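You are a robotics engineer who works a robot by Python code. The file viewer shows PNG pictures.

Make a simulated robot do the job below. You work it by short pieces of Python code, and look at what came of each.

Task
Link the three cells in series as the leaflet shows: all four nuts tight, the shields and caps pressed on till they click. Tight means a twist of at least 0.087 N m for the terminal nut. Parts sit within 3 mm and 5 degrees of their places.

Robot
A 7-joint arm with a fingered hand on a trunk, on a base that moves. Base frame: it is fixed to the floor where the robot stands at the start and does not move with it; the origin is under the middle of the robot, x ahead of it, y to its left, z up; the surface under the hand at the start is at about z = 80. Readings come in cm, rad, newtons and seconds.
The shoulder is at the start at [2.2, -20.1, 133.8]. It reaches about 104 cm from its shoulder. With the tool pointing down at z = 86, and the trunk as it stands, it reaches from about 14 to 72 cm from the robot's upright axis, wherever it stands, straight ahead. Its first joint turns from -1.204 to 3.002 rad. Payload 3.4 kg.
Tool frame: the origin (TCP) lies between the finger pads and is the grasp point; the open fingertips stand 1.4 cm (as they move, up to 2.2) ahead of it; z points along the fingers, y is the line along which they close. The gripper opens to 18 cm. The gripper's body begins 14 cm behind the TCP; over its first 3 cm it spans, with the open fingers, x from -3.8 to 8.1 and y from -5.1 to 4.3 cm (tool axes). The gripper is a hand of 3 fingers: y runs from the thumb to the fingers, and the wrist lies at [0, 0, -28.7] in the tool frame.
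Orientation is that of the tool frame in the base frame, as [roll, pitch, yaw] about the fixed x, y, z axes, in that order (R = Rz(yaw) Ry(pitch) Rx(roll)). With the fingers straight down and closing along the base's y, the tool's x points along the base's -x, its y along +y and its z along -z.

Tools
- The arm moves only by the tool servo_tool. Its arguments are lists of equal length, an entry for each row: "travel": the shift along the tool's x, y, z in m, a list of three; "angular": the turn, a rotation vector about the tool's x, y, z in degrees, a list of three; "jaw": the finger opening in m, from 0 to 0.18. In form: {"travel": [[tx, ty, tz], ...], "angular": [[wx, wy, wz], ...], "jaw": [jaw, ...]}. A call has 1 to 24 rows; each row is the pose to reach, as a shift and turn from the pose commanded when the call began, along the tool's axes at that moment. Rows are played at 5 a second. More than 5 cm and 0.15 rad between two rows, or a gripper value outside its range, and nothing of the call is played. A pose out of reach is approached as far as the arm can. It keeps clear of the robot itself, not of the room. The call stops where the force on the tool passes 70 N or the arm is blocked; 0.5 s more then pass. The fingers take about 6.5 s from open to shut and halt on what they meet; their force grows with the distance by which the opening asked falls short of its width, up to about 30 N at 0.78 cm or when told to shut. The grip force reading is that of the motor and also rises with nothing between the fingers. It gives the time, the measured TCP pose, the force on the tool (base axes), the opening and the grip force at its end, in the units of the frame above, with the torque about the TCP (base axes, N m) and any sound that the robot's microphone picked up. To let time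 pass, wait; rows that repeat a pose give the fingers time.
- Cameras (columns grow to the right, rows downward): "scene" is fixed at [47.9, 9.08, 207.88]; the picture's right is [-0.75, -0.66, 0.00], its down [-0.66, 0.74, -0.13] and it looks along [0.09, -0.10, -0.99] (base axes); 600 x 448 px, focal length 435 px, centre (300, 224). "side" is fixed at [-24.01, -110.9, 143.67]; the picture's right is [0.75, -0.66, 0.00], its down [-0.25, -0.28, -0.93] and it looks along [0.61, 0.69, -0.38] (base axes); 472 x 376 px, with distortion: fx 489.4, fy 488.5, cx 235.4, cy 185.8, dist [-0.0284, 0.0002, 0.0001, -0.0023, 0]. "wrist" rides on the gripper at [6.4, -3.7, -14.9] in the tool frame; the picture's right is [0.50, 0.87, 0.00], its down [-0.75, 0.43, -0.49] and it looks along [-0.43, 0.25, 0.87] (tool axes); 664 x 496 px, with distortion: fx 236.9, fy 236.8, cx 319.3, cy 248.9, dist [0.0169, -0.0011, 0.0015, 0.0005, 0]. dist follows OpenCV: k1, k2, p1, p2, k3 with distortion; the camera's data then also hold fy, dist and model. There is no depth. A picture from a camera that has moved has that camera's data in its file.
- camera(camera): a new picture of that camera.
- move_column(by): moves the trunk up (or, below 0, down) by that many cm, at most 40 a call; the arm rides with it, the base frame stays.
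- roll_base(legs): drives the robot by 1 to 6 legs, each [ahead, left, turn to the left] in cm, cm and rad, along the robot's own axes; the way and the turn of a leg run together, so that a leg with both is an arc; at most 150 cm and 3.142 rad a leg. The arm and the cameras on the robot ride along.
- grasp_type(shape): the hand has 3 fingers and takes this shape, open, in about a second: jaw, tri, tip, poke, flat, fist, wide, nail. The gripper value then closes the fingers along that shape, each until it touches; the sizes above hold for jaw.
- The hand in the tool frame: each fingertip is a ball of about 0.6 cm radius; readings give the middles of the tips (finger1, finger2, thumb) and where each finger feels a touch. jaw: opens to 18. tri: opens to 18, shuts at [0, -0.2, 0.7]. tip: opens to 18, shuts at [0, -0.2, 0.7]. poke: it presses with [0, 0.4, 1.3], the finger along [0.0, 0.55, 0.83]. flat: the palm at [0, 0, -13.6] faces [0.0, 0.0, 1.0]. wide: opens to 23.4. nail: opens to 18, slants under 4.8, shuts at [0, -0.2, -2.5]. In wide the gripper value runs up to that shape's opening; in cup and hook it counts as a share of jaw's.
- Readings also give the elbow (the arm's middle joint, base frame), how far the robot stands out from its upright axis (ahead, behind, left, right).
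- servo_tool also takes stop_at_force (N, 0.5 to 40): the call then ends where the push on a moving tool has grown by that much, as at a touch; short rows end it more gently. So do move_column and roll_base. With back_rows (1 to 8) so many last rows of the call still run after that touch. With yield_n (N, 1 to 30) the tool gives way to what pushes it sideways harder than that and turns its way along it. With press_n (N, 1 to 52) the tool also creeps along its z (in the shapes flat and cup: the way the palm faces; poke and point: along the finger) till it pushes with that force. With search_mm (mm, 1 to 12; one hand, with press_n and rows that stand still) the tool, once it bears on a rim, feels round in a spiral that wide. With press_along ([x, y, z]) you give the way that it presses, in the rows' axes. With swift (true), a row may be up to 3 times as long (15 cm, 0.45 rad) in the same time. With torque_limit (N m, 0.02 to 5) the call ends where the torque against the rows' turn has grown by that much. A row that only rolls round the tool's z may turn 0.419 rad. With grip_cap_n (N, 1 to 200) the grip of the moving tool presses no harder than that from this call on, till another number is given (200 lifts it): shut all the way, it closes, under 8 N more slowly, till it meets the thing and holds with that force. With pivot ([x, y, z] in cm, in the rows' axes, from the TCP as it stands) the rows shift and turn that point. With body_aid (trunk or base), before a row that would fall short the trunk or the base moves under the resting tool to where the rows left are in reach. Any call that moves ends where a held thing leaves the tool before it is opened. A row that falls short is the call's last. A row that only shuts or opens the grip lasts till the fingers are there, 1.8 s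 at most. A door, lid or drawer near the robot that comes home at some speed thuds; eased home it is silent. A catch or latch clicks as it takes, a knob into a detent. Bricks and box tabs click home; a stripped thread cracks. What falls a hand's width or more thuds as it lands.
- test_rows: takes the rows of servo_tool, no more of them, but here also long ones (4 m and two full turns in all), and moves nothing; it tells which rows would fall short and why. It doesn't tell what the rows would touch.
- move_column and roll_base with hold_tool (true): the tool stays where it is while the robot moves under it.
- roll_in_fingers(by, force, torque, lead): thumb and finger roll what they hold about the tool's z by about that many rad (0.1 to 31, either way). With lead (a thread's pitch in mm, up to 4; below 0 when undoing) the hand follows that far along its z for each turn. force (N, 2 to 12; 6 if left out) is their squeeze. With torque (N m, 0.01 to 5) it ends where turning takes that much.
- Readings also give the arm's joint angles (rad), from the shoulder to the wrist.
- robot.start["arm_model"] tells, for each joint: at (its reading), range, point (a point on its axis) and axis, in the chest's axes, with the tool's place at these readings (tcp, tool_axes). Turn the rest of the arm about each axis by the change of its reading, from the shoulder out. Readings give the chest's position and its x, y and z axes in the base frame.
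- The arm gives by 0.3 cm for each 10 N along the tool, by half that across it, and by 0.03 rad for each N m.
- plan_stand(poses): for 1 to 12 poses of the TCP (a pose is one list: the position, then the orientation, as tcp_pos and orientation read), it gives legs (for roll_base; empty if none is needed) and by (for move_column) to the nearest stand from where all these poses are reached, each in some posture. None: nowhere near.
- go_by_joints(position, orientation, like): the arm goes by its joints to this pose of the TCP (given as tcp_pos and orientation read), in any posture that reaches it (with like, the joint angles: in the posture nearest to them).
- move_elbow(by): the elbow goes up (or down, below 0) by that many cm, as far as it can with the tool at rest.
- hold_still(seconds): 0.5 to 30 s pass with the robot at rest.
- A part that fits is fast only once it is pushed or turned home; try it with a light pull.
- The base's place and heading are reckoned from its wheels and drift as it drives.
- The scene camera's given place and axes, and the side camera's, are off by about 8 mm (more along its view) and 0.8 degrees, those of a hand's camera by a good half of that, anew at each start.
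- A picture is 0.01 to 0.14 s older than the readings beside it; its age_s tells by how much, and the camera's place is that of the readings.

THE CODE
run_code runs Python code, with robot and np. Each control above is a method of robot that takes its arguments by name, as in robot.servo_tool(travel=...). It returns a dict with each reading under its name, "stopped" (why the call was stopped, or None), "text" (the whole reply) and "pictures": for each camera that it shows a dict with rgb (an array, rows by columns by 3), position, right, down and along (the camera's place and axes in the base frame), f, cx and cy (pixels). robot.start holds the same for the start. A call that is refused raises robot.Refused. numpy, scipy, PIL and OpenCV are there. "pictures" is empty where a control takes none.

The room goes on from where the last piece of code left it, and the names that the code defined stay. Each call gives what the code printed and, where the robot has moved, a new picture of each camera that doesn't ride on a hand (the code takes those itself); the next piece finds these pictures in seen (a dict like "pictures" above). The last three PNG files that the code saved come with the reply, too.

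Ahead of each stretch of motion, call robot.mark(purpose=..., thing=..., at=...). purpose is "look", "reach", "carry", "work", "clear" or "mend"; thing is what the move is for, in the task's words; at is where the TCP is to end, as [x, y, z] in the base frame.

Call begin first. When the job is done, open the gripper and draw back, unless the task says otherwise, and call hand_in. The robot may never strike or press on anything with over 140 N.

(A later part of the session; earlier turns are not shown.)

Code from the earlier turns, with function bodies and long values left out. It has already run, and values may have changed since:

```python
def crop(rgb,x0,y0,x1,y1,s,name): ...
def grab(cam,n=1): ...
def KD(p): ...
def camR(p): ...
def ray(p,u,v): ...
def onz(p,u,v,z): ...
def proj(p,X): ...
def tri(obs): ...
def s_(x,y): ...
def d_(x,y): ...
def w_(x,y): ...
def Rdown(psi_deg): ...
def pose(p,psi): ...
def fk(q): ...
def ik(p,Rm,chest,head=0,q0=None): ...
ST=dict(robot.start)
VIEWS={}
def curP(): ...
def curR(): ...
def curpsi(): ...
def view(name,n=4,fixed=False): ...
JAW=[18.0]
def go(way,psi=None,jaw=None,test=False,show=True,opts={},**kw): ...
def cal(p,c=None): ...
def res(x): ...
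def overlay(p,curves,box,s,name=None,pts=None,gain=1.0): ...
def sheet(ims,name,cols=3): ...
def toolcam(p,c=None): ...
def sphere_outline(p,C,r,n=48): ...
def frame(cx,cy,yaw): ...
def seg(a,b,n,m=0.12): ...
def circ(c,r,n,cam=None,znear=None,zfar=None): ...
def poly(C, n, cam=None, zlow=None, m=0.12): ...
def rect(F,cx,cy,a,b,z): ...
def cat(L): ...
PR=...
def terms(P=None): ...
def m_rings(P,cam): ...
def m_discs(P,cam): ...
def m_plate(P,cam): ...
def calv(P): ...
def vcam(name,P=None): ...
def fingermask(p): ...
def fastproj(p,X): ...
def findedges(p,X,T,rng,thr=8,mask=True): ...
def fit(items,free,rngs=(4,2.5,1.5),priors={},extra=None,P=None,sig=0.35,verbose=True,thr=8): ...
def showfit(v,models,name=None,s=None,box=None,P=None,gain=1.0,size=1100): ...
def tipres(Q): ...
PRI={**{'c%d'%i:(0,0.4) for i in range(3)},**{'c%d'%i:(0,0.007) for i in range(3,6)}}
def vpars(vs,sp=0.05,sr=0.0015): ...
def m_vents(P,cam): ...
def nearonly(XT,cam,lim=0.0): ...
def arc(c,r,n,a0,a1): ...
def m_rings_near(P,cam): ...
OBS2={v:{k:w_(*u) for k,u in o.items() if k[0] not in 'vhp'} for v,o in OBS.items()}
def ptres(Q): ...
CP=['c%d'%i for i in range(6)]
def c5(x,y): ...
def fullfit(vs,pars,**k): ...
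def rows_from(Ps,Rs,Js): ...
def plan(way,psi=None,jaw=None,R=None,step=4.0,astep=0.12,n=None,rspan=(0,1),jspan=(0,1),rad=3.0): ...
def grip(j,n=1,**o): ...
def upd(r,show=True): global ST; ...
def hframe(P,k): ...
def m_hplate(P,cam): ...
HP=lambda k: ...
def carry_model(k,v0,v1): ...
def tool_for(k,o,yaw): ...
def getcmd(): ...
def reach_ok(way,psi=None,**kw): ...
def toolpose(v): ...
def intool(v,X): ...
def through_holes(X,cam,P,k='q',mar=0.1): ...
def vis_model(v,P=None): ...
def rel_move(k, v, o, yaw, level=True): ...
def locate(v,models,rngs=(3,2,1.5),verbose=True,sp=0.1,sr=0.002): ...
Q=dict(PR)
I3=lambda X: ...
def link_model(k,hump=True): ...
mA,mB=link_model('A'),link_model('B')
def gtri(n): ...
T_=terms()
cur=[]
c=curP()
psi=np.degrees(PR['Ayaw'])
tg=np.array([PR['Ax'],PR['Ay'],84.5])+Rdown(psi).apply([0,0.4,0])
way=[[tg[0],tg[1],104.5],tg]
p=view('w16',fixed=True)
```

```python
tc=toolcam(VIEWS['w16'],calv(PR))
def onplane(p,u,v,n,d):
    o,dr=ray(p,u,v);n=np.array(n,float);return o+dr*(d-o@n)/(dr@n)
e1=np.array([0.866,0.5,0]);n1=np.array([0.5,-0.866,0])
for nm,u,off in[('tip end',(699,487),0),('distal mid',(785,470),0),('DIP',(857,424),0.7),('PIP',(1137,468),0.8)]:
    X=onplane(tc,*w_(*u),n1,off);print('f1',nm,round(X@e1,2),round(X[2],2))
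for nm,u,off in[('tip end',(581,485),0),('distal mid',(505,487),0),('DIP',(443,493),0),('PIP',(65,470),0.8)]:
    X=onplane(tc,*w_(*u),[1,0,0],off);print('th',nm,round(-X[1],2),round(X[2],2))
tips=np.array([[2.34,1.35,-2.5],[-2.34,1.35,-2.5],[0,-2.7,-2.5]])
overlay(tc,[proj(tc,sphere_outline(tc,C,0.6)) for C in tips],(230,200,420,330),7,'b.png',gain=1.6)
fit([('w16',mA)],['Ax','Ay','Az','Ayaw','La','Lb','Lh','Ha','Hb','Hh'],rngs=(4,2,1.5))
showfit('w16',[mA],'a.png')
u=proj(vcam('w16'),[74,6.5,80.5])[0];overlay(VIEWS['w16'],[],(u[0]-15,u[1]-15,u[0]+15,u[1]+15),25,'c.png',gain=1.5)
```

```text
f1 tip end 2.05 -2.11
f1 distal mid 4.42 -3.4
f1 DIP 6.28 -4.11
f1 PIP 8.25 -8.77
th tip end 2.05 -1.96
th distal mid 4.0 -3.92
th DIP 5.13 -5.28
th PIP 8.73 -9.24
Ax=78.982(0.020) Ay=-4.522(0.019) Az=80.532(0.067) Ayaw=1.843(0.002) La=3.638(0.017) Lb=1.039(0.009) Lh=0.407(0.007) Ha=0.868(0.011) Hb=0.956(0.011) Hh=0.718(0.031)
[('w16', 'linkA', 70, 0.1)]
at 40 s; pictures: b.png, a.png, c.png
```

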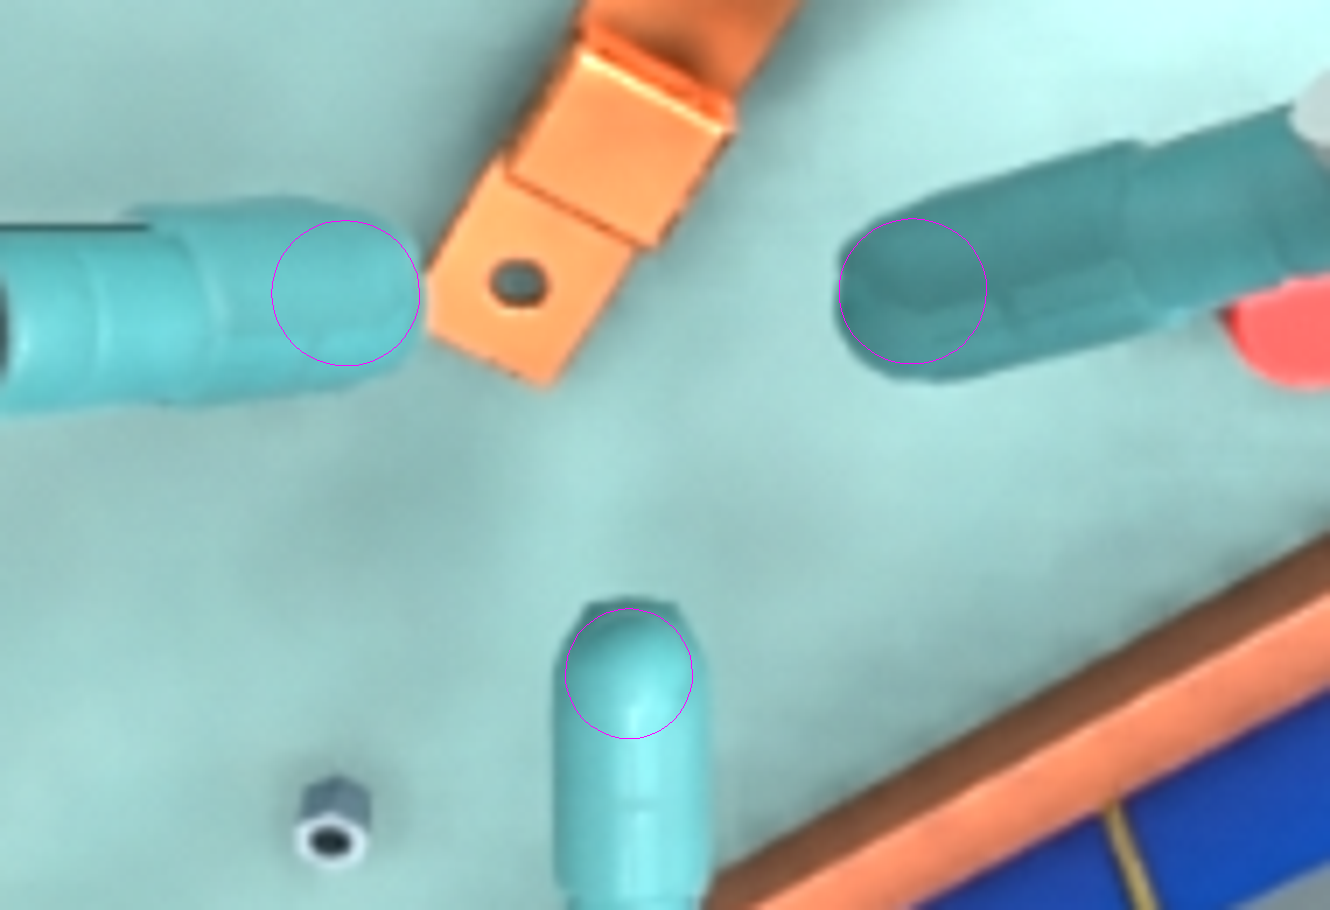

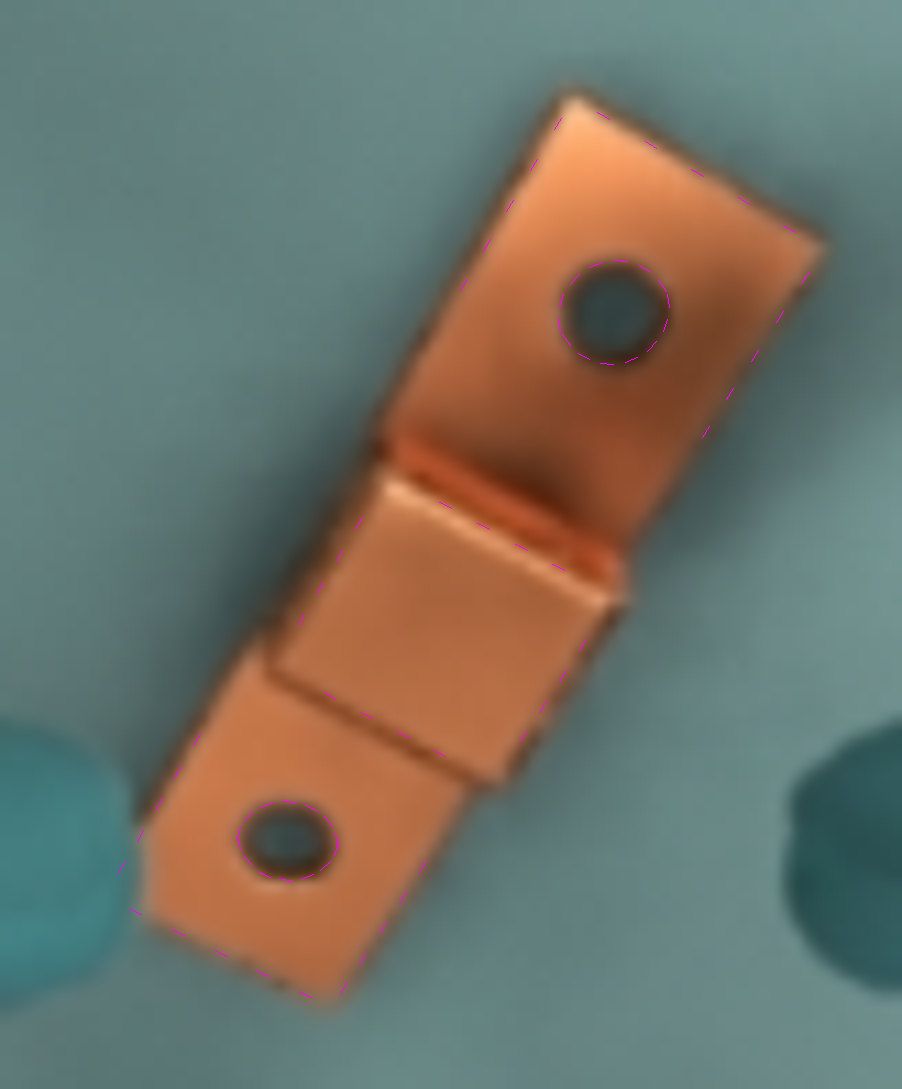

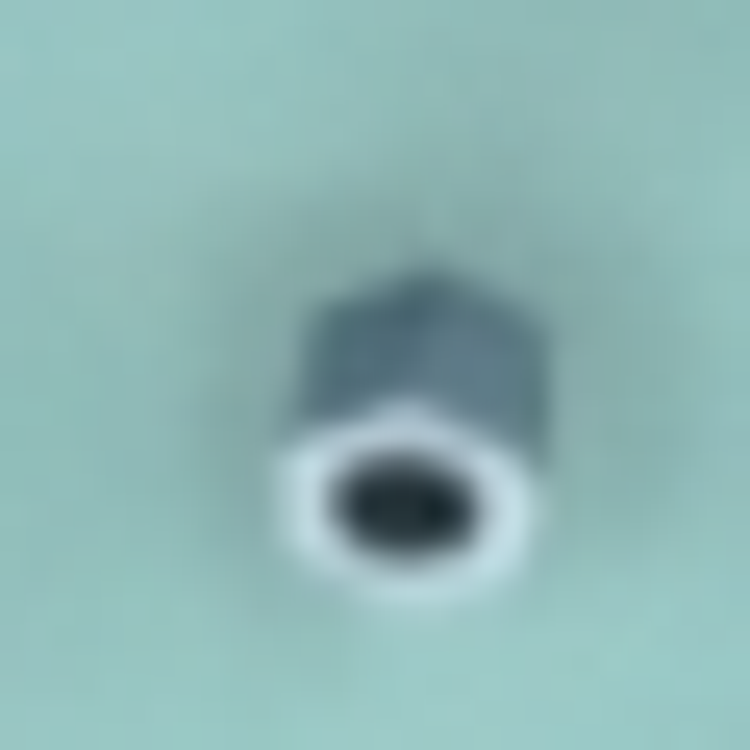

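```python
OBS2['w15']={k:w_(*u) for k,u in dict(nutB=(1012,300),nutD=(458,343),bfr=(640,146),tFL=(535,790)).items()}
OBS2['w16']={k:w_(*u) for k,u in dict(nutD=(554.5,640),sfr=(929,563)).items()}
for v in OBS2:
    for k in('l1a','l1b','l2a','l2b'): OBS2[v].pop(k,None)
def ptres(Q):
    out=[];cams={v:vcam(v,Q) for v in OBS2}
    for n in sorted({k for o in OBS2.values() for k in o}):
        ob=[(cams[v],*o[n]) for v,o in OBS2.items() if n in o];X=tri(ob)[0]
        for p,u,v in ob: out+=list((fastproj(p,X[None])[0]-[u,v])/0.5)
    return out
PR['pt']=0.3;PR['zT']-=0.05
items=[('w2',m_vents),('w3',m_vents),('w2',m_rings_near),('w3',m_rings_near),('w3',m_plate),('w4',m_plate),('w5',m_plate),('w13',m_hplate),('w15',m_hplate),('w11',mA),('w13',mA),('w15',mA),('w16',mA),('w2',mA),('w3',mB),('w1',mB)]
def ties(Q): return [(Q['qx']-Q['bx'])/0.06,(Q['qy']-Q['by'])/0.06,(Q['qz']-Q['bz']-0.3)/0.05,Q['qrx']/0.001,Q['qry']/0.001,(Q['Az']-Q['zT']-0.2)/0.06,(Q['Az']-Q['Bz'])/0.01]
VS=['w1','w2','w3','w4','w5','w11','w13','w15','w16']
fit(items,CP+vpars(VS,0.08,0.0012)+['bx','by','byaw','bz','pitch','half','vent','vent2','rr','hr','rd','px','py','pyaw','zT','pa','pb','ph']+HP('q')+['Ax','Ay','Az','Ayaw','Bx','By','Bz','Byaw','La','Lb','Lh','Ha','Hb','Hh'],rngs=(3,1.5),priors=PRI,extra=lambda Q:np.r_[tipres(Q)*0.5,ptres(Q),ties(Q)])
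for n in('nutA','nutB','nutC','nutD'): print(n,gtri(n))
print(intool('w16',[PR['Ax'],PR['Ay'],PR['Az']]),toolpose('w16')[0])
```

```text
c0=-0.038(0.054) c1=-0.372(0.080) c2=-0.018(0.145) c3=0.003(0.001) c4=0.007(0.001) c5=0.004(0.001) w1_0=0.102(0.066) w1_1=0.038(0.064) w1_2=-0.021(0.064) w1_3=-0.000(0.001) w1_4=0.001(0.001) w1_5=0.000(0.001) w2_0=-0.079(0.053) w2_1=-0.052(0.052) w2_2=0.006(0.047) w2_3=0.000(0.001) w2_4=-0.000(0.001) w2_5=-0.000(0.001) w3_0=-0.016(0.044) w3_1=0.054(0.044) w3_2=-0.090(0.037) w3_3=0.001(0.001) w3_4=-0.000(0.001) w3_5=0.000(0.001) w4_0=0.078(0.055) w4_1=0.009(0.053) w4_2=0.067(0.047) w4_3=0.000(0.001) w4_4=0.001(0.001) w4_5=-0.000(0.001) w5_0=-0.039(0.054) w5_1=0.020(0.049) w5_2=-0.063(0.048) w5_3=0.001(0.001) w5_4=-0.000(0.001) w5_5=0.001(0.001) w11_0=0.061(0.052) w11_1=-0.068(0.052) w11_2=-0.057(0.047) w11_3=-0.001(0.001) w11_4=-0.000(0.001) w11_5=0.001(0.001) w13_0=-0.084(0.040) w13_1=0.013(0.039) w13_2=0.017(0.038) w13_3=0.000(0.001) w13_4=-0.000(0.001) w13_5=-0.001(0.001) w15_0=0.021(0.043) w15_1=-0.036(0.043) w15_2=0.038(0.038) w15_3=-0.001(0.001) w15_4=-0.000(0.001) w15_5=-0.000(0.001) w16_0=-0.017(0.056) w16_1=-0.016(0.053) w16_2=0.085(0.049) w16_3=0.000(0.001) w16_4=0.000(0.001) w16_5=0.000(0.001) bx=58.352(0.054) by=0.937(0.059) byaw=-0.103(0.001) bz=97.968(0.162) pitch=5.006(0.007) half=6.105(0.009) vent=0.688(0.007) vent2=0.494(0.008) rr=1.323(0.005) hr=0.648(0.017) rd=0.983(0.007) px=63.325(0.069) py=33.557(0.073) pyaw=-0.761(0.002) zT=80.277(0.164) pa=8.607(0.013) pb=7.415(0.011) ph=1.411(0.003) qx=58.367(0.057) qy=0.926(0.058) qz=98.343(0.162) qrx=-0.000(0.001) qry=-0.000(0.001) qyaw=-0.105(0.002) Ax=78.979(0.062) Ay=-4.519(0.063) Az=80.448(0.162) Ayaw=1.843(0.002) Bx=84.753(0.080) By=-27.384(0.076) Bz=80.449(0.162) Byaw=2.650(0.003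) La=3.650(0.007) Lb=1.047(0.005) Lh=0.409(0.003) Ha=0.868(0.006) Hb=1.008(0.007) Hh=0.692(0.015)
[('w2', 'm_vents', 36, 0.05), ('w3', 'm_vents', 36, 0.07), ('w2', 'm_rings_near', 132, 0.07), ('w3', 'm_rings_near', 121, 0.1), ('w3', 'm_plate', 131, 0.12), ('w4', 'm_plate', 127, 0.07), ('w5', 'm_plate', 118, 0.06), ('w13', 'm_hplate', 141, 0.11), ('w15', 'm_hplate', 176, 0.09), ('w11', 'linkA', 74, 0.07), ('w13', 'linkA', 74, 0.09), ('w15', 'linkA', 74, 0.11), ('w16', 'linkA', 70, 0.12), ('w2', 'linkA', 74, 0.28), ('w3', 'linkB', 74, 0.25), ('w1', 'linkB', 74, 0.19)]
nutA [ 47.587 -31.364  80.875]
nutB [ 37.692 -16.077  80.78 ]
nutC [43.655  5.076 80.587]
nutD [73.897  6.486 80.708]
[ 0.153 -0.18   4.034] [78.785 -4.422 84.483]
at 40 s; pictures: none, as the robot has not moved
```

```python
def aim(v,X,off,psi,z):
    # reading-frame target that puts world point X (seen in view v) at tool xy offset off
    t=np.array([X[0],X[1],z])-Rdown(psi).apply([off[0],off[1],0]);return curP()+t-toolpose(v)[0]
psi=np.degrees(PR['Ayaw'])
tg=aim('w16',[PR['Ax'],PR['Ay']],[0,-0.6],psi,78.85);print(tg)
go([tg+[0,0,2],tg],psi,step=1.6)
grip(JAW[0],n=3,press_n=3)
p=view('w17',fixed=True);crop(p['rgb'],230,170,410,330,7,'a.png');crop(p['side']['rgb'],215,140,295,210,12,'c.png')
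Q=dict(PR);fit([('w17',mA)],['Ax','Ay','Az','Ayaw'],P=Q);print(intool('w17',[Q['Ax'],Q['Ay'],Q['Az']]))
```

```text
[78.506 -4.638 78.887]
time: 42.0 | tcp_pos: [78.45, -4.77, 78.95] | orientation: [3.135, 0.002, -1.297] | ft_force: [0.5, -0.5, -0.1] | torque: [0.03, 0.03, 0.02] | gripper_width: 4.19 | grasp_force: 0.1 | fingertips: [[2.4, 1.38, -2.53], [-2.37, 1.33, -2.5], [0.02, -2.69, -2.48]] | joint angles: [1.117, 0.536, -1.506, 1.276, 1.237, -1.3, -2.442] | elbow: [51.22, -26.97, 119.02] | joints allow a turn about the tool's z of: [6.283, -0.524]
time: 43.0 | tcp_pos: [78.34, -4.76, 78.64] | orientation: [3.135, 0.002, -1.297] | ft_force: [0.6, -0.2, 0.2] | mean force: [-0.18, 0.06, 0.2] | torque: [0.0, 0.01, 0.03] | gripper_width: 4.19 | grasp_force: 0.0 | fingertips: [[2.4, 1.38, -2.53], [-2.37, 1.33, -2.5], [0.02, -2.69, -2.48]] | joint angles: [1.112, 0.531, -1.508, 1.267, 1.232, -1.293, -2.443] | elbow: [51.24, -27.04, 118.51] | joints allow a turn about the tool's z of: [6.283, -0.524]
Ax=79.016(0.010) Ay=-4.525(0.009) Az=80.484(0.023) Ayaw=1.844(0.002)
[('w17', 'linkA', 67, 0.14)]
[-0.061 -0.602 -1.892]
at 43 s; pictures: scene, side, a.png, c.png
```

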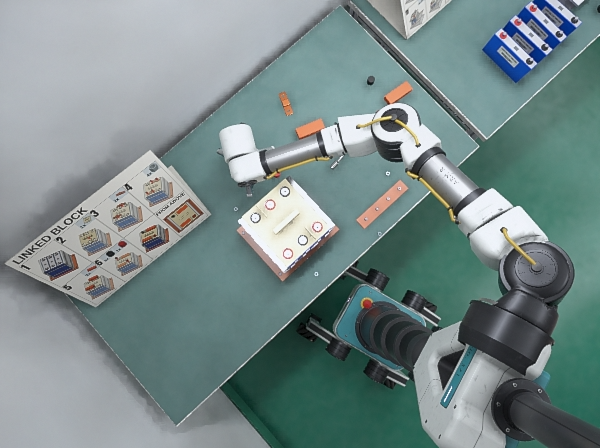

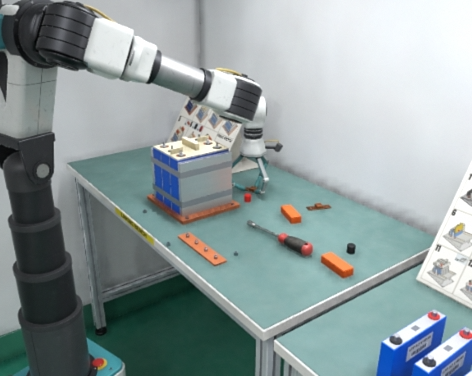

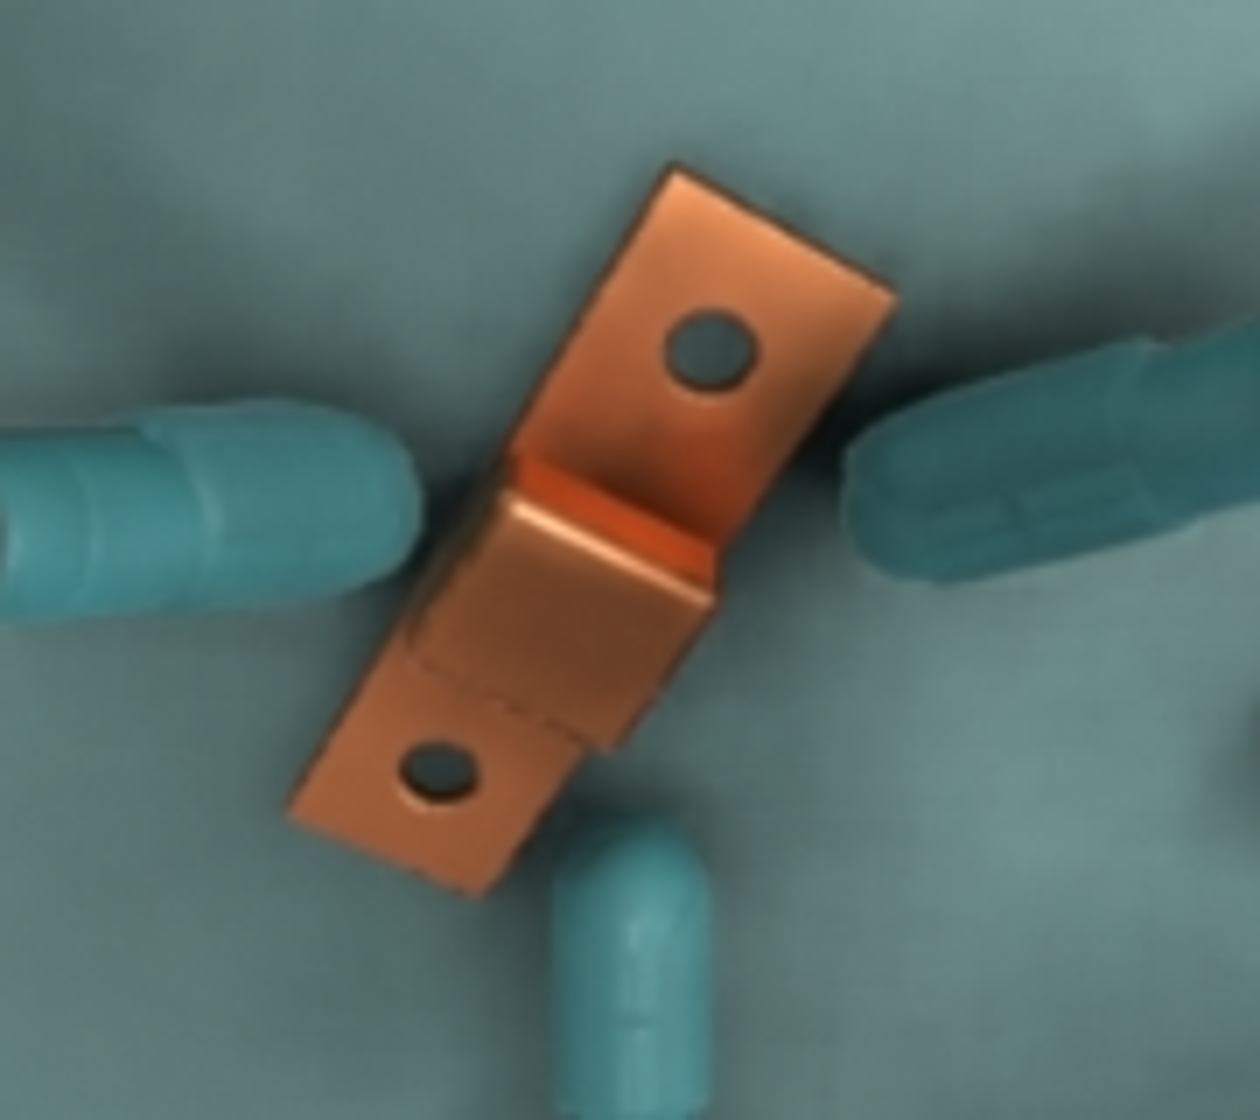

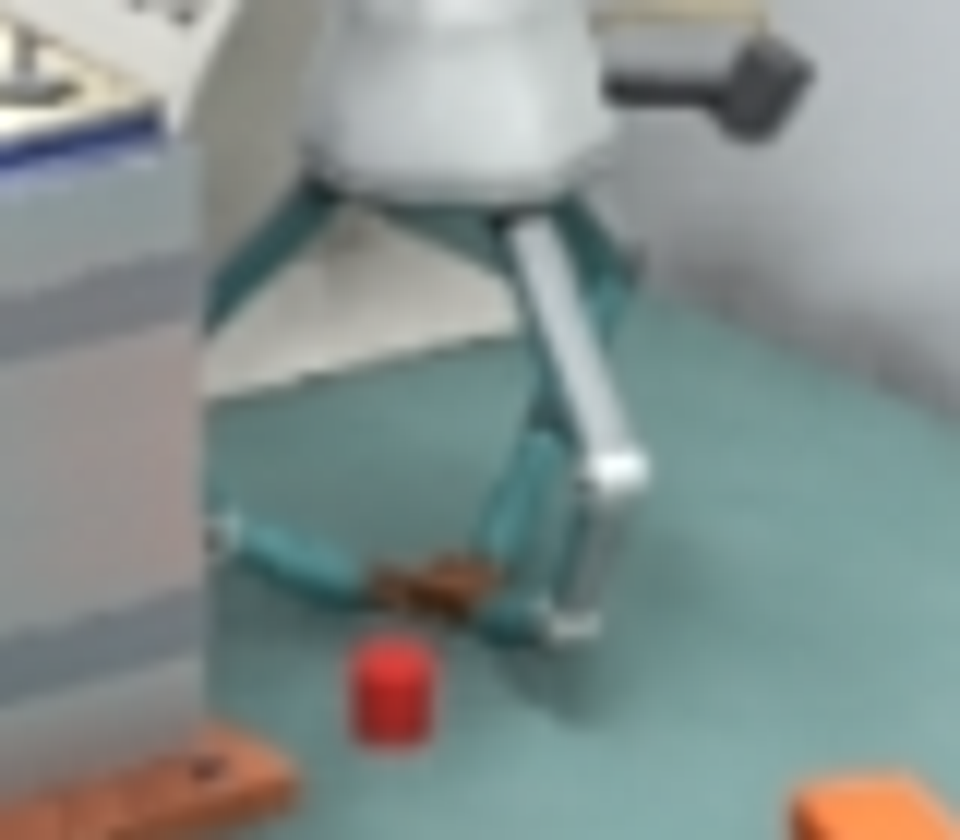

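```python
grip(JAW[0],n=4,press_n=3)
p=view('w18')
Q=dict(PR);fit([('w18',mA)],['Ax','Ay','Az','Ayaw'],P=Q);print(intool('w18',[Q['Ax'],Q['Ay'],Q['Az']]))
if ST['ft_force'][2]>1.5:
    grip(0,n=3,press_n=3,grip_cap_n=5)
    p=view('w19',fixed=True);crop(p['rgb'],230,170,410,330,7,'a.png');crop(p['side']['rgb'],215,140,295,210,12,'c.png')
```

```text
time: 44.1 | tcp_pos: [78.44, -4.6, 78.25] | orientation: [3.141, 0.002, -1.295] | ft_force: [0.2, 0.8, 3.0] | mean force: [-0.01, -0.13, 0.68] | torque: [0.03, -0.03, 0.0] | gripper_width: 4.17 | grasp_force: 0.0 | fingertips: [[2.4, 1.38, -2.53], [-2.37, 1.33, -2.5], [0.02, -2.69, -2.48]] | touch: [-, -, [0.04, -2.78, -1.79]] | joint angles: [1.108, 0.525, -1.508, 1.255, 1.23, -1.285, -2.449] | elbow: [51.38, -26.61, 118.23] | joints allow a turn about the tool's z of: [6.283, -0.524]
Ax=79.006(0.009) Ay=-4.528(0.010) Az=80.517(0.023) Ayaw=1.843(0.002)
[('w18', 'linkA', 66, 0.18)]
[-0.075 -0.55  -2.289]
time: 45.8 | tcp_pos: [78.49, -4.67, 78.24] | orientation: [3.139, 0.002, -1.297] | ft_force: [1.2, 0.1, 2.7] | mean force: [1.67, 0.64, 2.45] | torque: [-0.01, -0.03, -0.06] | gripper_width: 2.75 | grasp_force: 5.3 | fingertips: [[1.4, 0.91, -2.62], [-1.47, 0.95, -2.5], [0.01, -2.2, -2.52]] | touch: [[1.34, 0.31, -1.98], [-1.14, 0.37, -2.15], [0.01, -1.86, -2.24]] | joint angles: [1.107, 0.527, -1.508, 1.257, 1.23, -1.286, -2.447] | elbow: [50.92, -26.91, 118.35] | joints allow a turn about the tool's z of: [6.283, -0.524]
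at 46 s; pictures: scene, side, a.png, c.png
```

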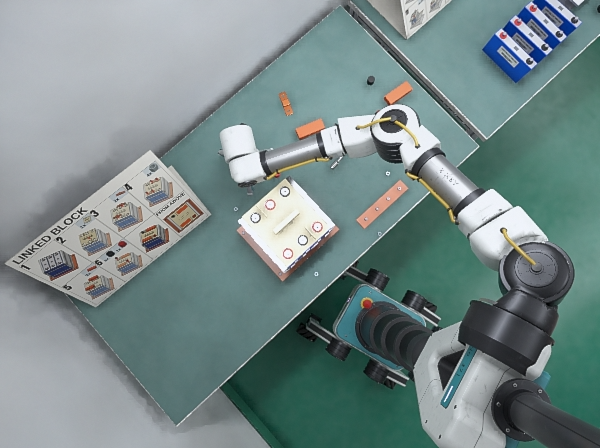

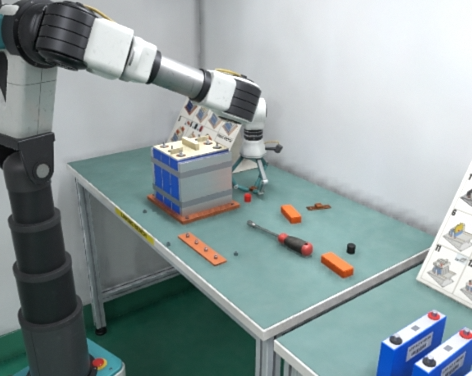

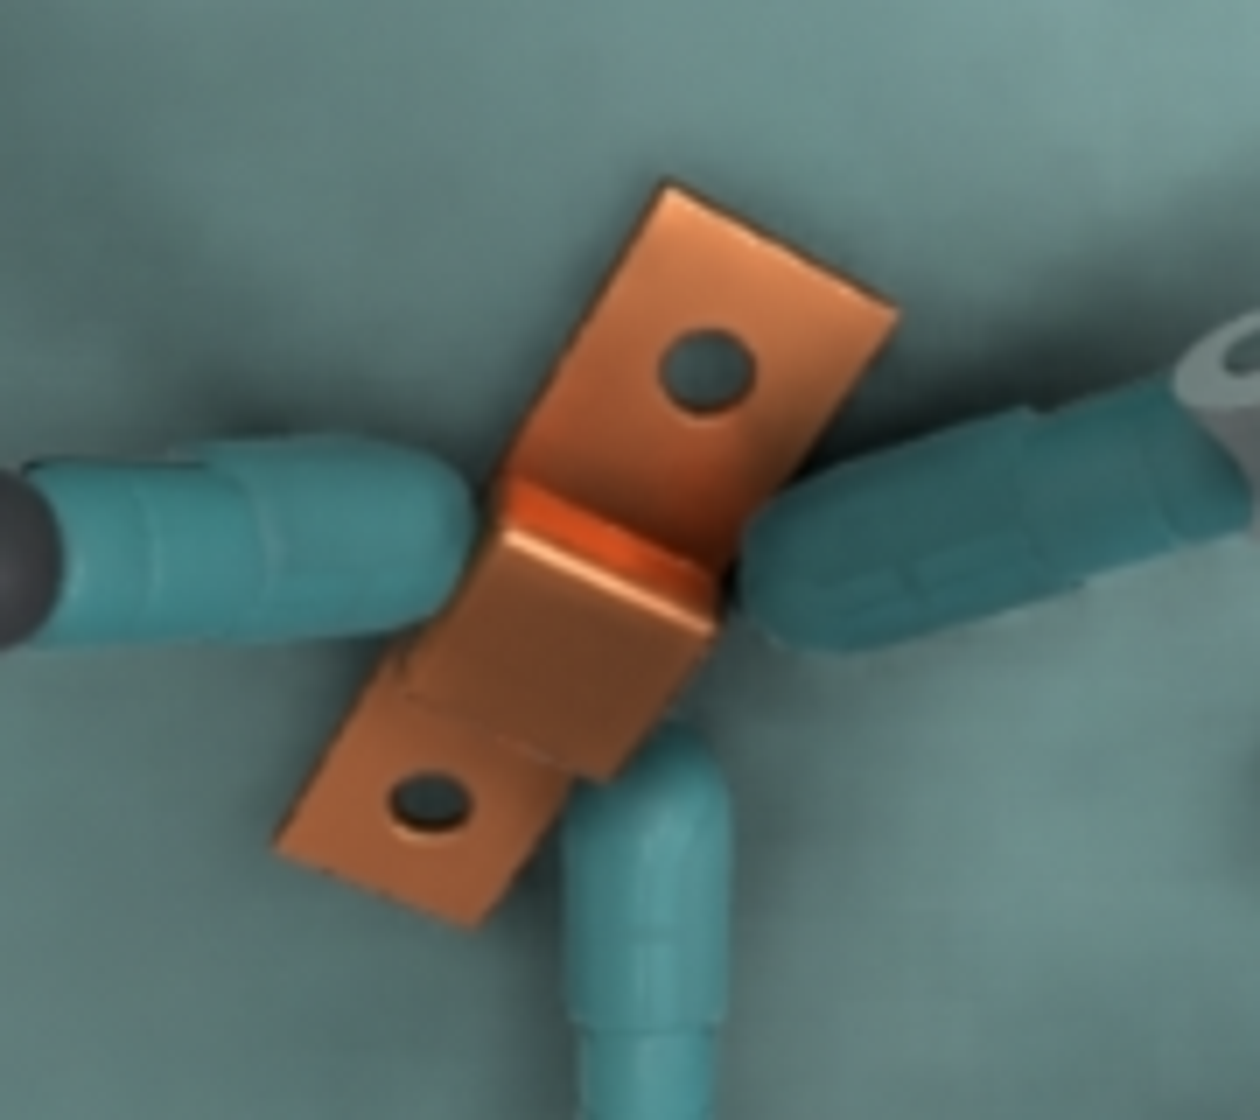

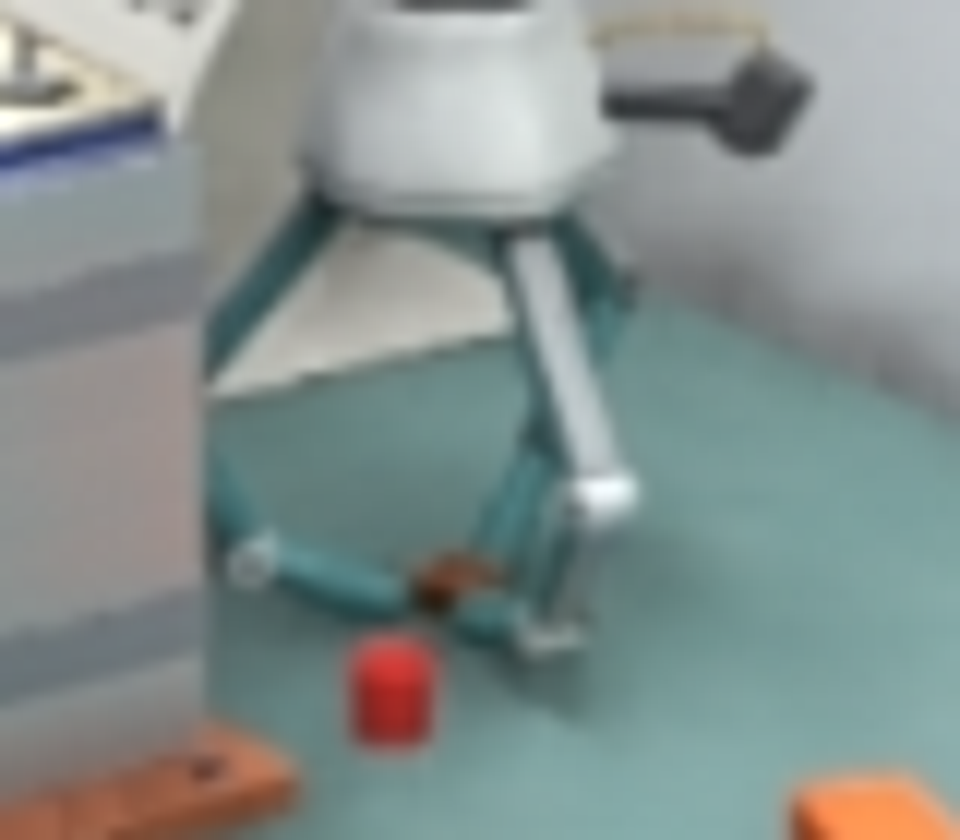

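```python
T_=terms();far=(T_['fr']+T_['fm'])/2;near=(T_['nm']+T_['nl'])/2;print(far,near)
robot.mark(purpose='carry',thing='first link',at=[far[0]-0.6,far[1],96.8])
mL=link_model('L')
PR.update(zip(HP('L'),[PR[k] for k in HP('A')]))
fit([('w19',mL)],HP('L'));print(intool('w19',[PR['Lx'],PR['Ly'],PR['Lz']]))
go([curP()+[0,0,2.6]],step=0.75)
p=view('w20',fixed=True);carry_model('L','w19','w20')
fit([('w20',mL)],HP('L'));print(intool('w20',[PR['Lx'],PR['Ly'],PR['Lz']]))
showfit('w20',[mL],'a.png',box=(230,170,410,330),s=7);crop(p['side']['rgb'],215,140,295,210,12,'c.png')
```

```text
[64.167 -2.18  97.968] [52.536  4.055 97.968]
Lx=79.038(0.014) Ly=-4.541(0.014) Lz=80.574(0.036) Lrx=-0.021(0.016) Lry=-0.001(0.006) Lyaw=1.848(0.002)
[('w19', 'linkL', 60, 0.17)]
[-0.066 -0.643 -2.387]
time: 47.4 | tcp_pos: [78.35, -4.72, 80.51] | orientation: [3.135, 0.001, -1.297] | ft_force: [-0.3, 0.1, -0.8] | torque: [-0.03, -0.02, 0.01] | gripper_width: 2.75 | grasp_force: 5.1 | fingertips: [[1.4, 0.91, -2.62], [-1.36, 0.94, -2.48], [0.05, -2.2, -2.49]] | touch: [[1.38, 0.42, -1.99], [-1.16, 0.44, -1.93], [0.0, -1.79, -2.49]] | joint angles: [1.131, 0.552, -1.492, 1.312, 1.239, -1.328, -2.428] | elbow: [51.26, -27.55, 119.47] | joints allow a turn about the tool's z of: [6.283, -0.524]
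Lx=79.121(0.014) Ly=-4.482(0.015) Lz=82.805(0.037) Lrx=-0.017(0.018) Lry=-0.009(0.006) Lyaw=1.852(0.002)
[('w20', 'linkL', 62, 0.22)]
[-0.054 -0.681 -2.389]
at 47 s; pictures: scene, side, a.png, c.png
```

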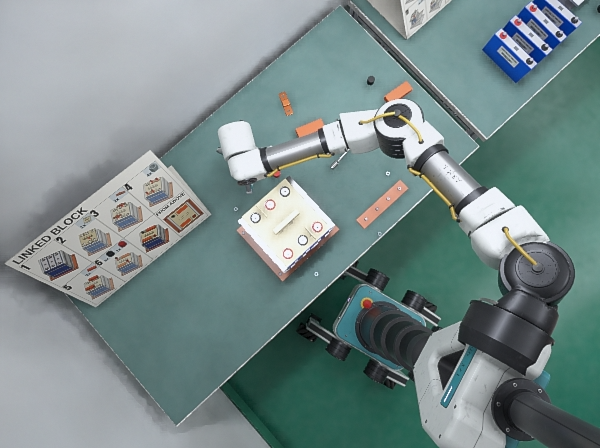

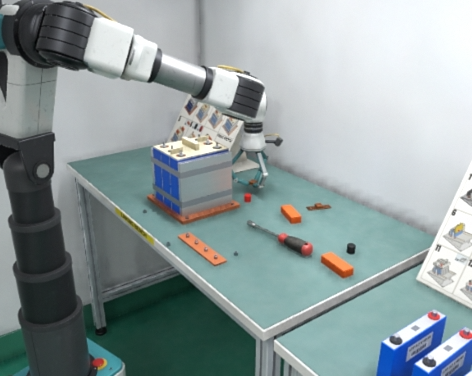

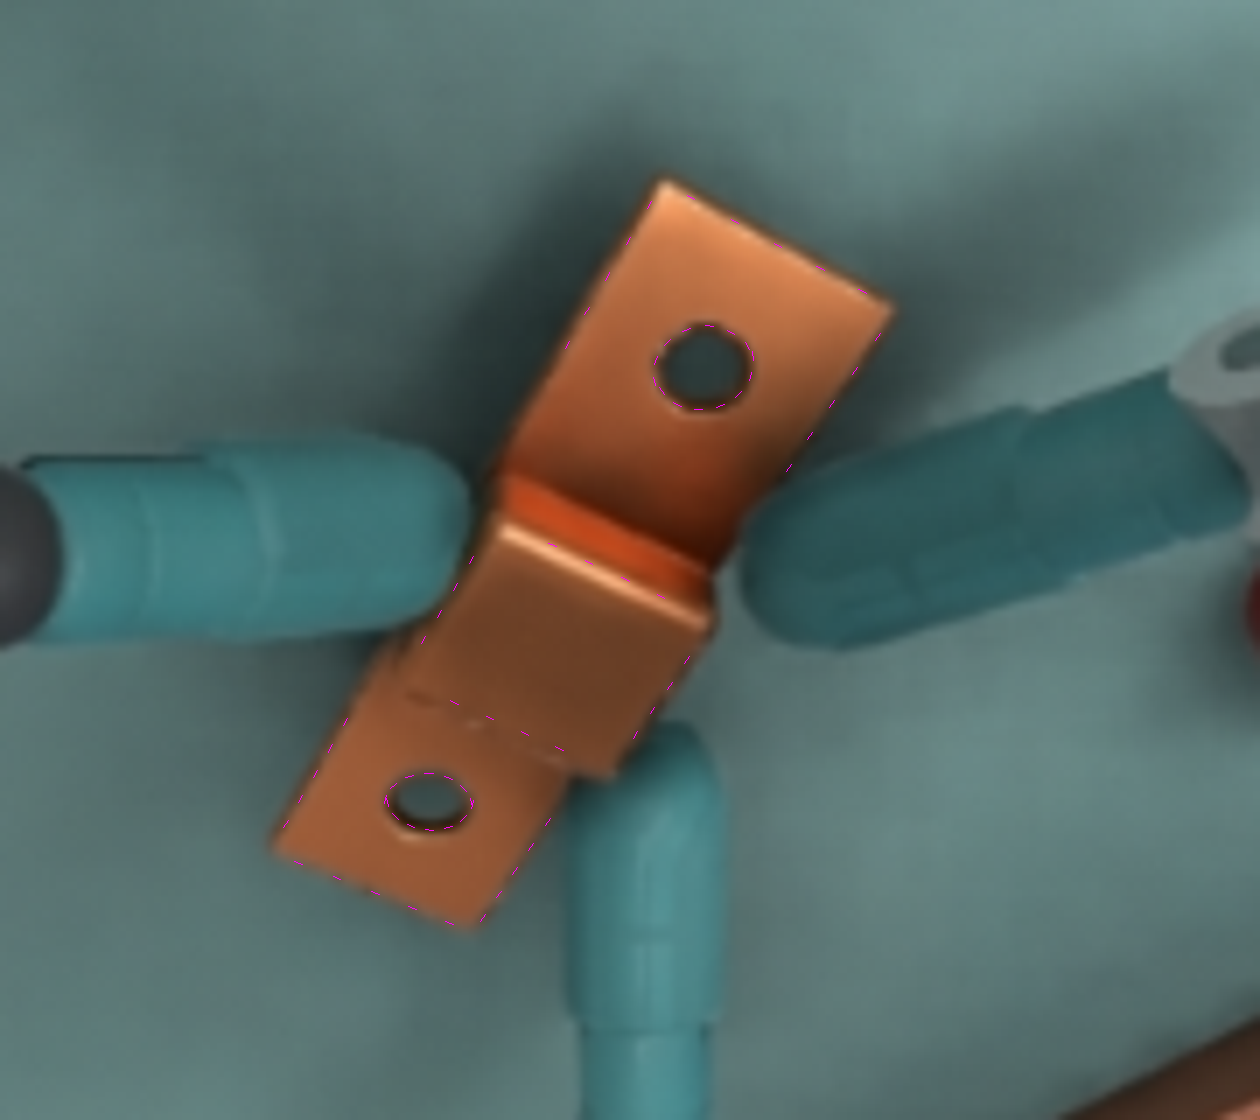

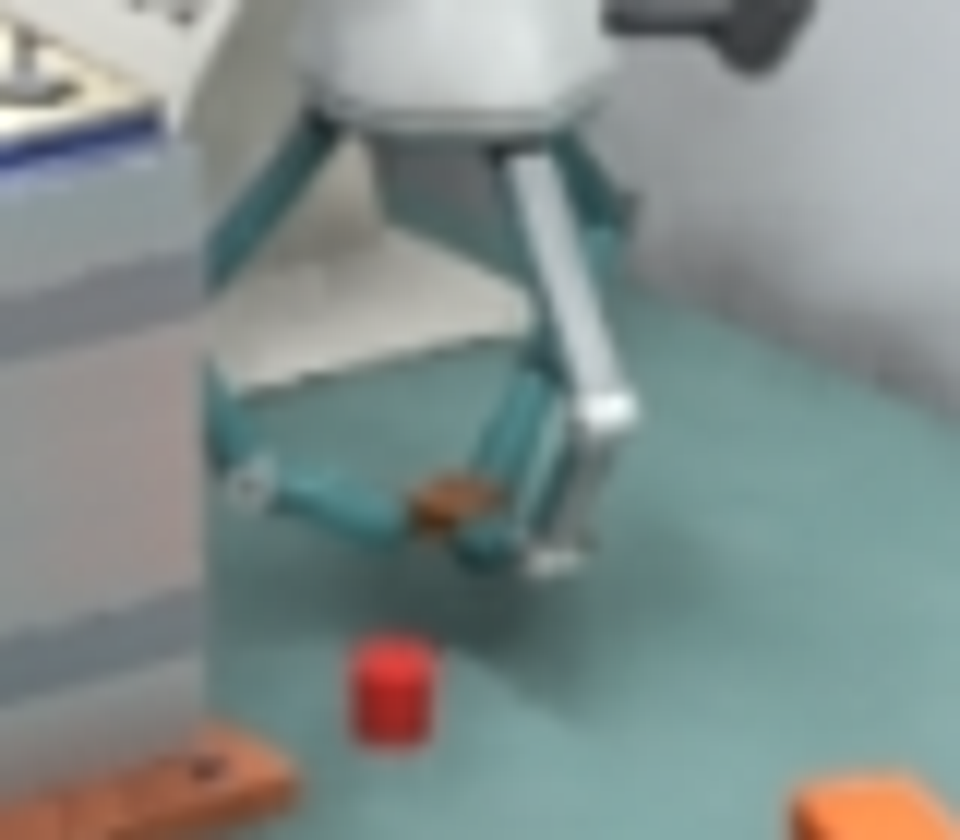

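```python
for k in HP('q'): PR[k]=PR[k]
LY=PR['byaw']+np.pi/2
tp,tR=rel_move('L','w20',[far[0],far[1],101.1],LY,level=False)
psi=np.degrees(tR.as_euler('xyz')[2])+180;c=curP()
way=[[c[0]-1,c[1],tp[2]+2.5],tp+[2,0,1.2],tp]
assert reach_ok(way,psi,rad=6,step=3.2)
go(way,psi,rad=6,step=3.2,rspan=(0.2,0.9))
p=view('w21',fixed=True);carry_model('L','w20','w21')
crop(p['rgb'],0,0,664,496,2,'a.png')
showfit('w21',[mL,m_hplate],'b.png')
```

```text
shift [-14.994   2.565  18.295] turn [  0.      0.    -22.038]
time: 50.2 | tcp_pos: [63.5, -2.2, 98.96] | orientation: [-3.138, 0.003, -1.678] | ft_force: [0.0, 0.2, -0.1] | torque: [0.0, -0.02, -0.03] | gripper_width: 2.69 | grasp_force: 5.1 | fingertips: [[1.42, 0.89, -2.54], [-1.36, 0.94, -2.48], [0.05, -2.2, -2.49]] | touch: [[1.4, 0.35, -1.96], [-1.17, 0.41, -2.04], [-0.08, -1.73, -2.47]] | joint angles: [1.269, 0.798, -1.374, 2.096, 1.367, -1.656, -1.564] | elbow: [49.57, -36.03, 125.77] | joints allow a turn about the tool's z of: [4.538, -1.396]
at 50 s; pictures: scene, side, a.png, b.png
```

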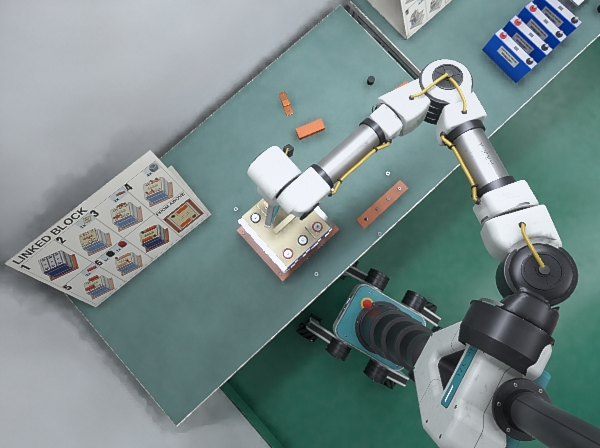

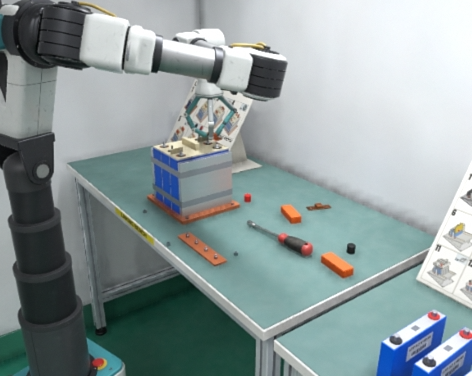

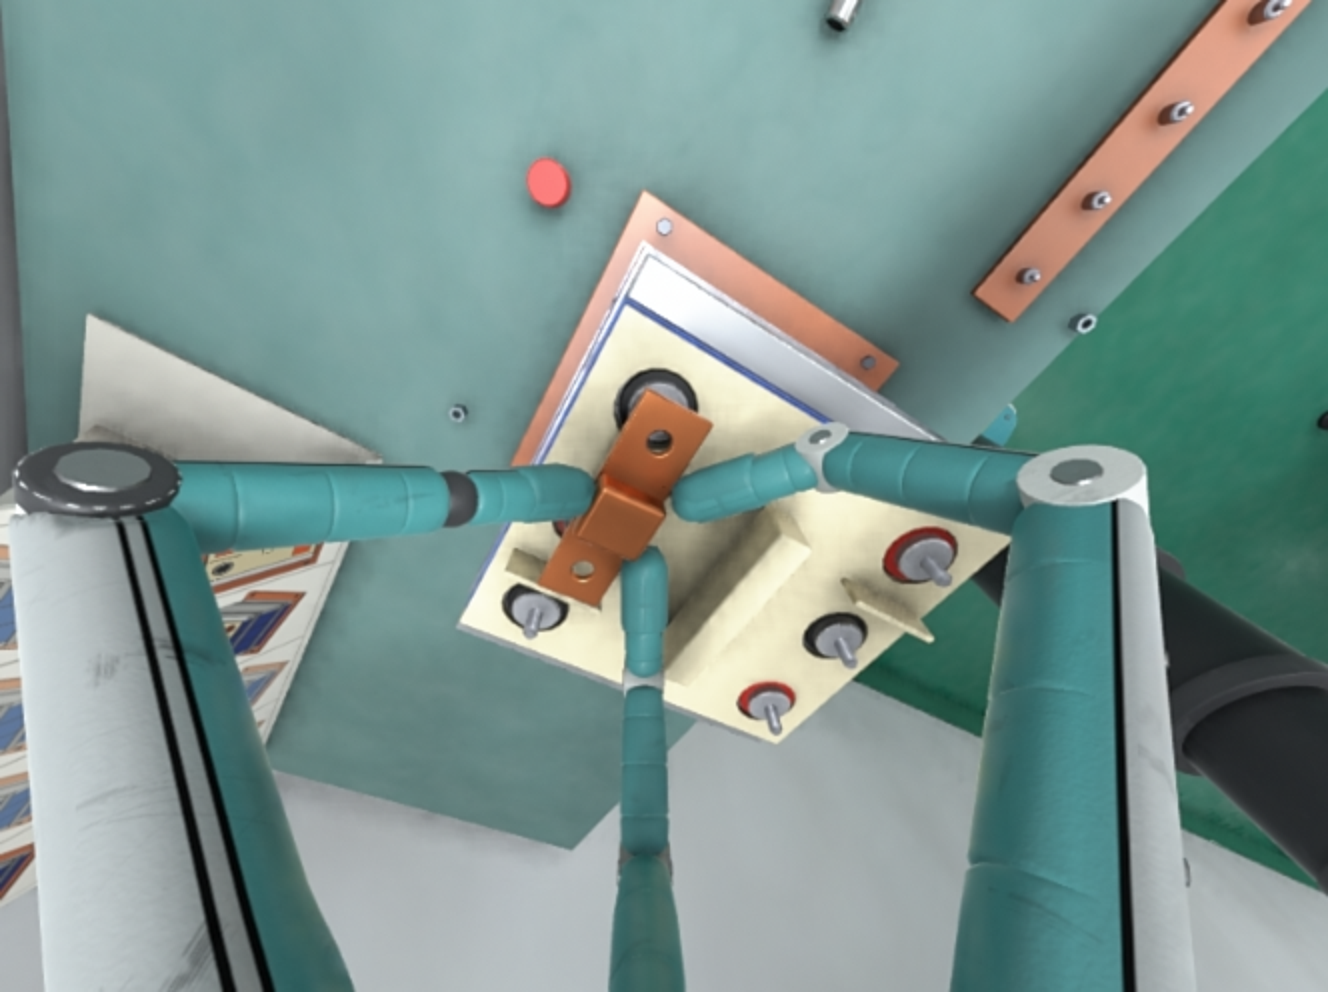

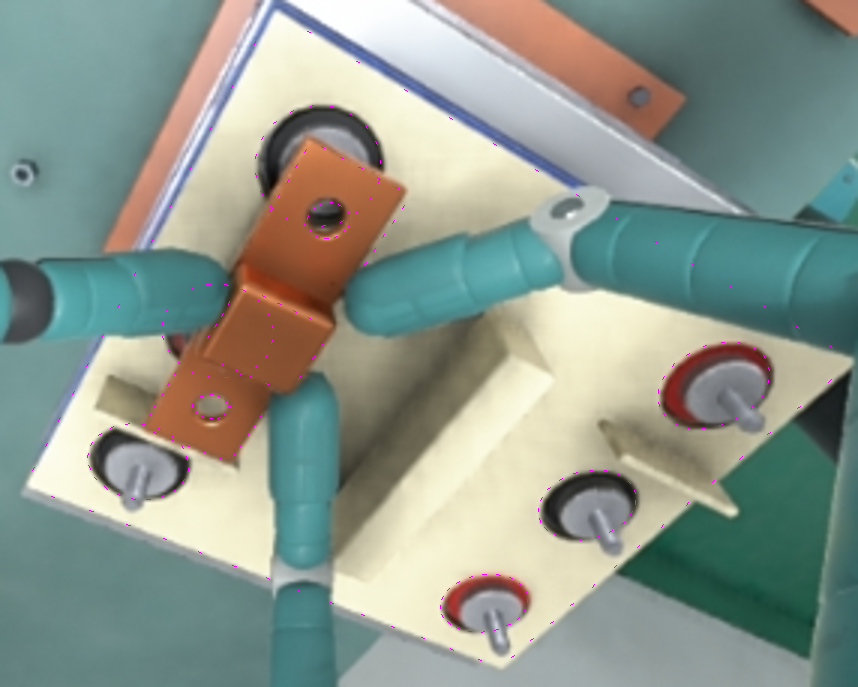

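```python
PR.update(sr=0.3,sh=2.1,st=0.25)
def stud_model(names,z0=1.1):
    def m_studs(P,cam):
        L=[];Tm=terms(P)
        for n in names:
            c=Tm[n];c0=TERM0[n];d=(c0-cam)[:2];d/=np.linalg.norm(d);s=np.array([-d[1],d[0],0]);a=np.arctan2(d[1],d[0])
            for sg in(-1,1): L.append(seg(c+sg*P['sr']*s+[0,0,z0],c+sg*P['sr']*s+[0,0,1.85],4,0))
            L.append(arc(c+[0,0,P['sh']],P['st'],5,a-0.8,a+0.8))
        return cat(L)
    return m_studs
TERM0=terms()
def disc_model(names):
    def m_disc(P,cam):
        L=[];Tm=terms(P)
        for n in names:
            c=Tm[n];a=np.arctan2(*(cam-TERM0[n])[1::-1]);L.append(arc(c+[0,0,P['hd2']],P['rd2'],24,a-2.6,a+2.6))
        return cat(L)
    return m_disc
PR.update(hd2=0.7,rd2=1.0)
locate('w21',[m_hplate])
ALL=list(TERM0)
it=[('w21',stud_model(['nr','nm','nl','fl'])),('w15',stud_model(ALL)),('w13',stud_model(ALL[:5])),('w21',disc_model(['nr','nm','nl','fl'])),('w15',disc_model(ALL)),('w13',disc_model(ALL[:5]))]
fit(it,['bx','by','byaw','sr','sh','hd2','rd2'],rngs=(2.5,1.5),thr=6)
fit([('w21',mL)],HP('L'));print(intool('w21',[PR['Lx'],PR['Ly'],PR['Lz']]))
ims=[]
for v,n in[('w21','nr'),('w21','nm'),('w21','nl'),('w21','fl'),('w21','fr'),('w15','fr'),('w15','fm'),('w13','fr'),('w13','fm')]:
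    u=proj(vcam(v),TERM0[n]+[0,0,1.2])[0];ims.append(showfit(v,[stud_model([n]),disc_model([n])],box=(u[0]-24,u[1]-22,u[0]+24,u[1]+22),s=9))
sheet(ims,'a.png');showfit('w21',[mL],'b.png')
T_=terms();far=(T_['fr']+T_['fm'])/2;LY=PR['byaw']+np.pi/2
tp,tR=rel_move('L','w21',[far[0],far[1],100.4],LY,level=False)
```

```text
w21_0=-0.039(0.019) w21_1=-0.005(0.022) w21_2=0.046(0.014) w21_3=0.000(0.001) w21_4=-0.002(0.001) w21_5=-0.001(0.001)
[('w21', 'm_hplate', 141, 0.09)]
bx=58.310(0.002) by=0.882(0.002) byaw=-0.103(0.000) sr=0.291(0.003) sh=1.966(0.007) hd2=0.637(0.005) rd2=0.990(0.002)
[('w21', 'm_studs', 52, 0.17), ('w15', 'm_studs', 78, 0.22), ('w13', 'm_studs', 65, 0.22), ('w21', 'm_disc', 96, 0.18), ('w15', 'm_disc', 144, 0.17), ('w13', 'm_disc', 119, 0.17)]
Lx=64.170(0.009) Ly=-2.289(0.020) Lz=101.505(0.037) Lrx=-0.017(0.019) Lry=-0.034(0.006) Lyaw=1.480(0.003)
[('w21', 'linkL', 66, 0.36)]
[ 0.036 -0.754 -2.5  ]
shift [-0.044  0.061 -1.105] turn [ 0.    0.   -0.71]
at 50 s; pictures: scene, side, a.png, b.png
```

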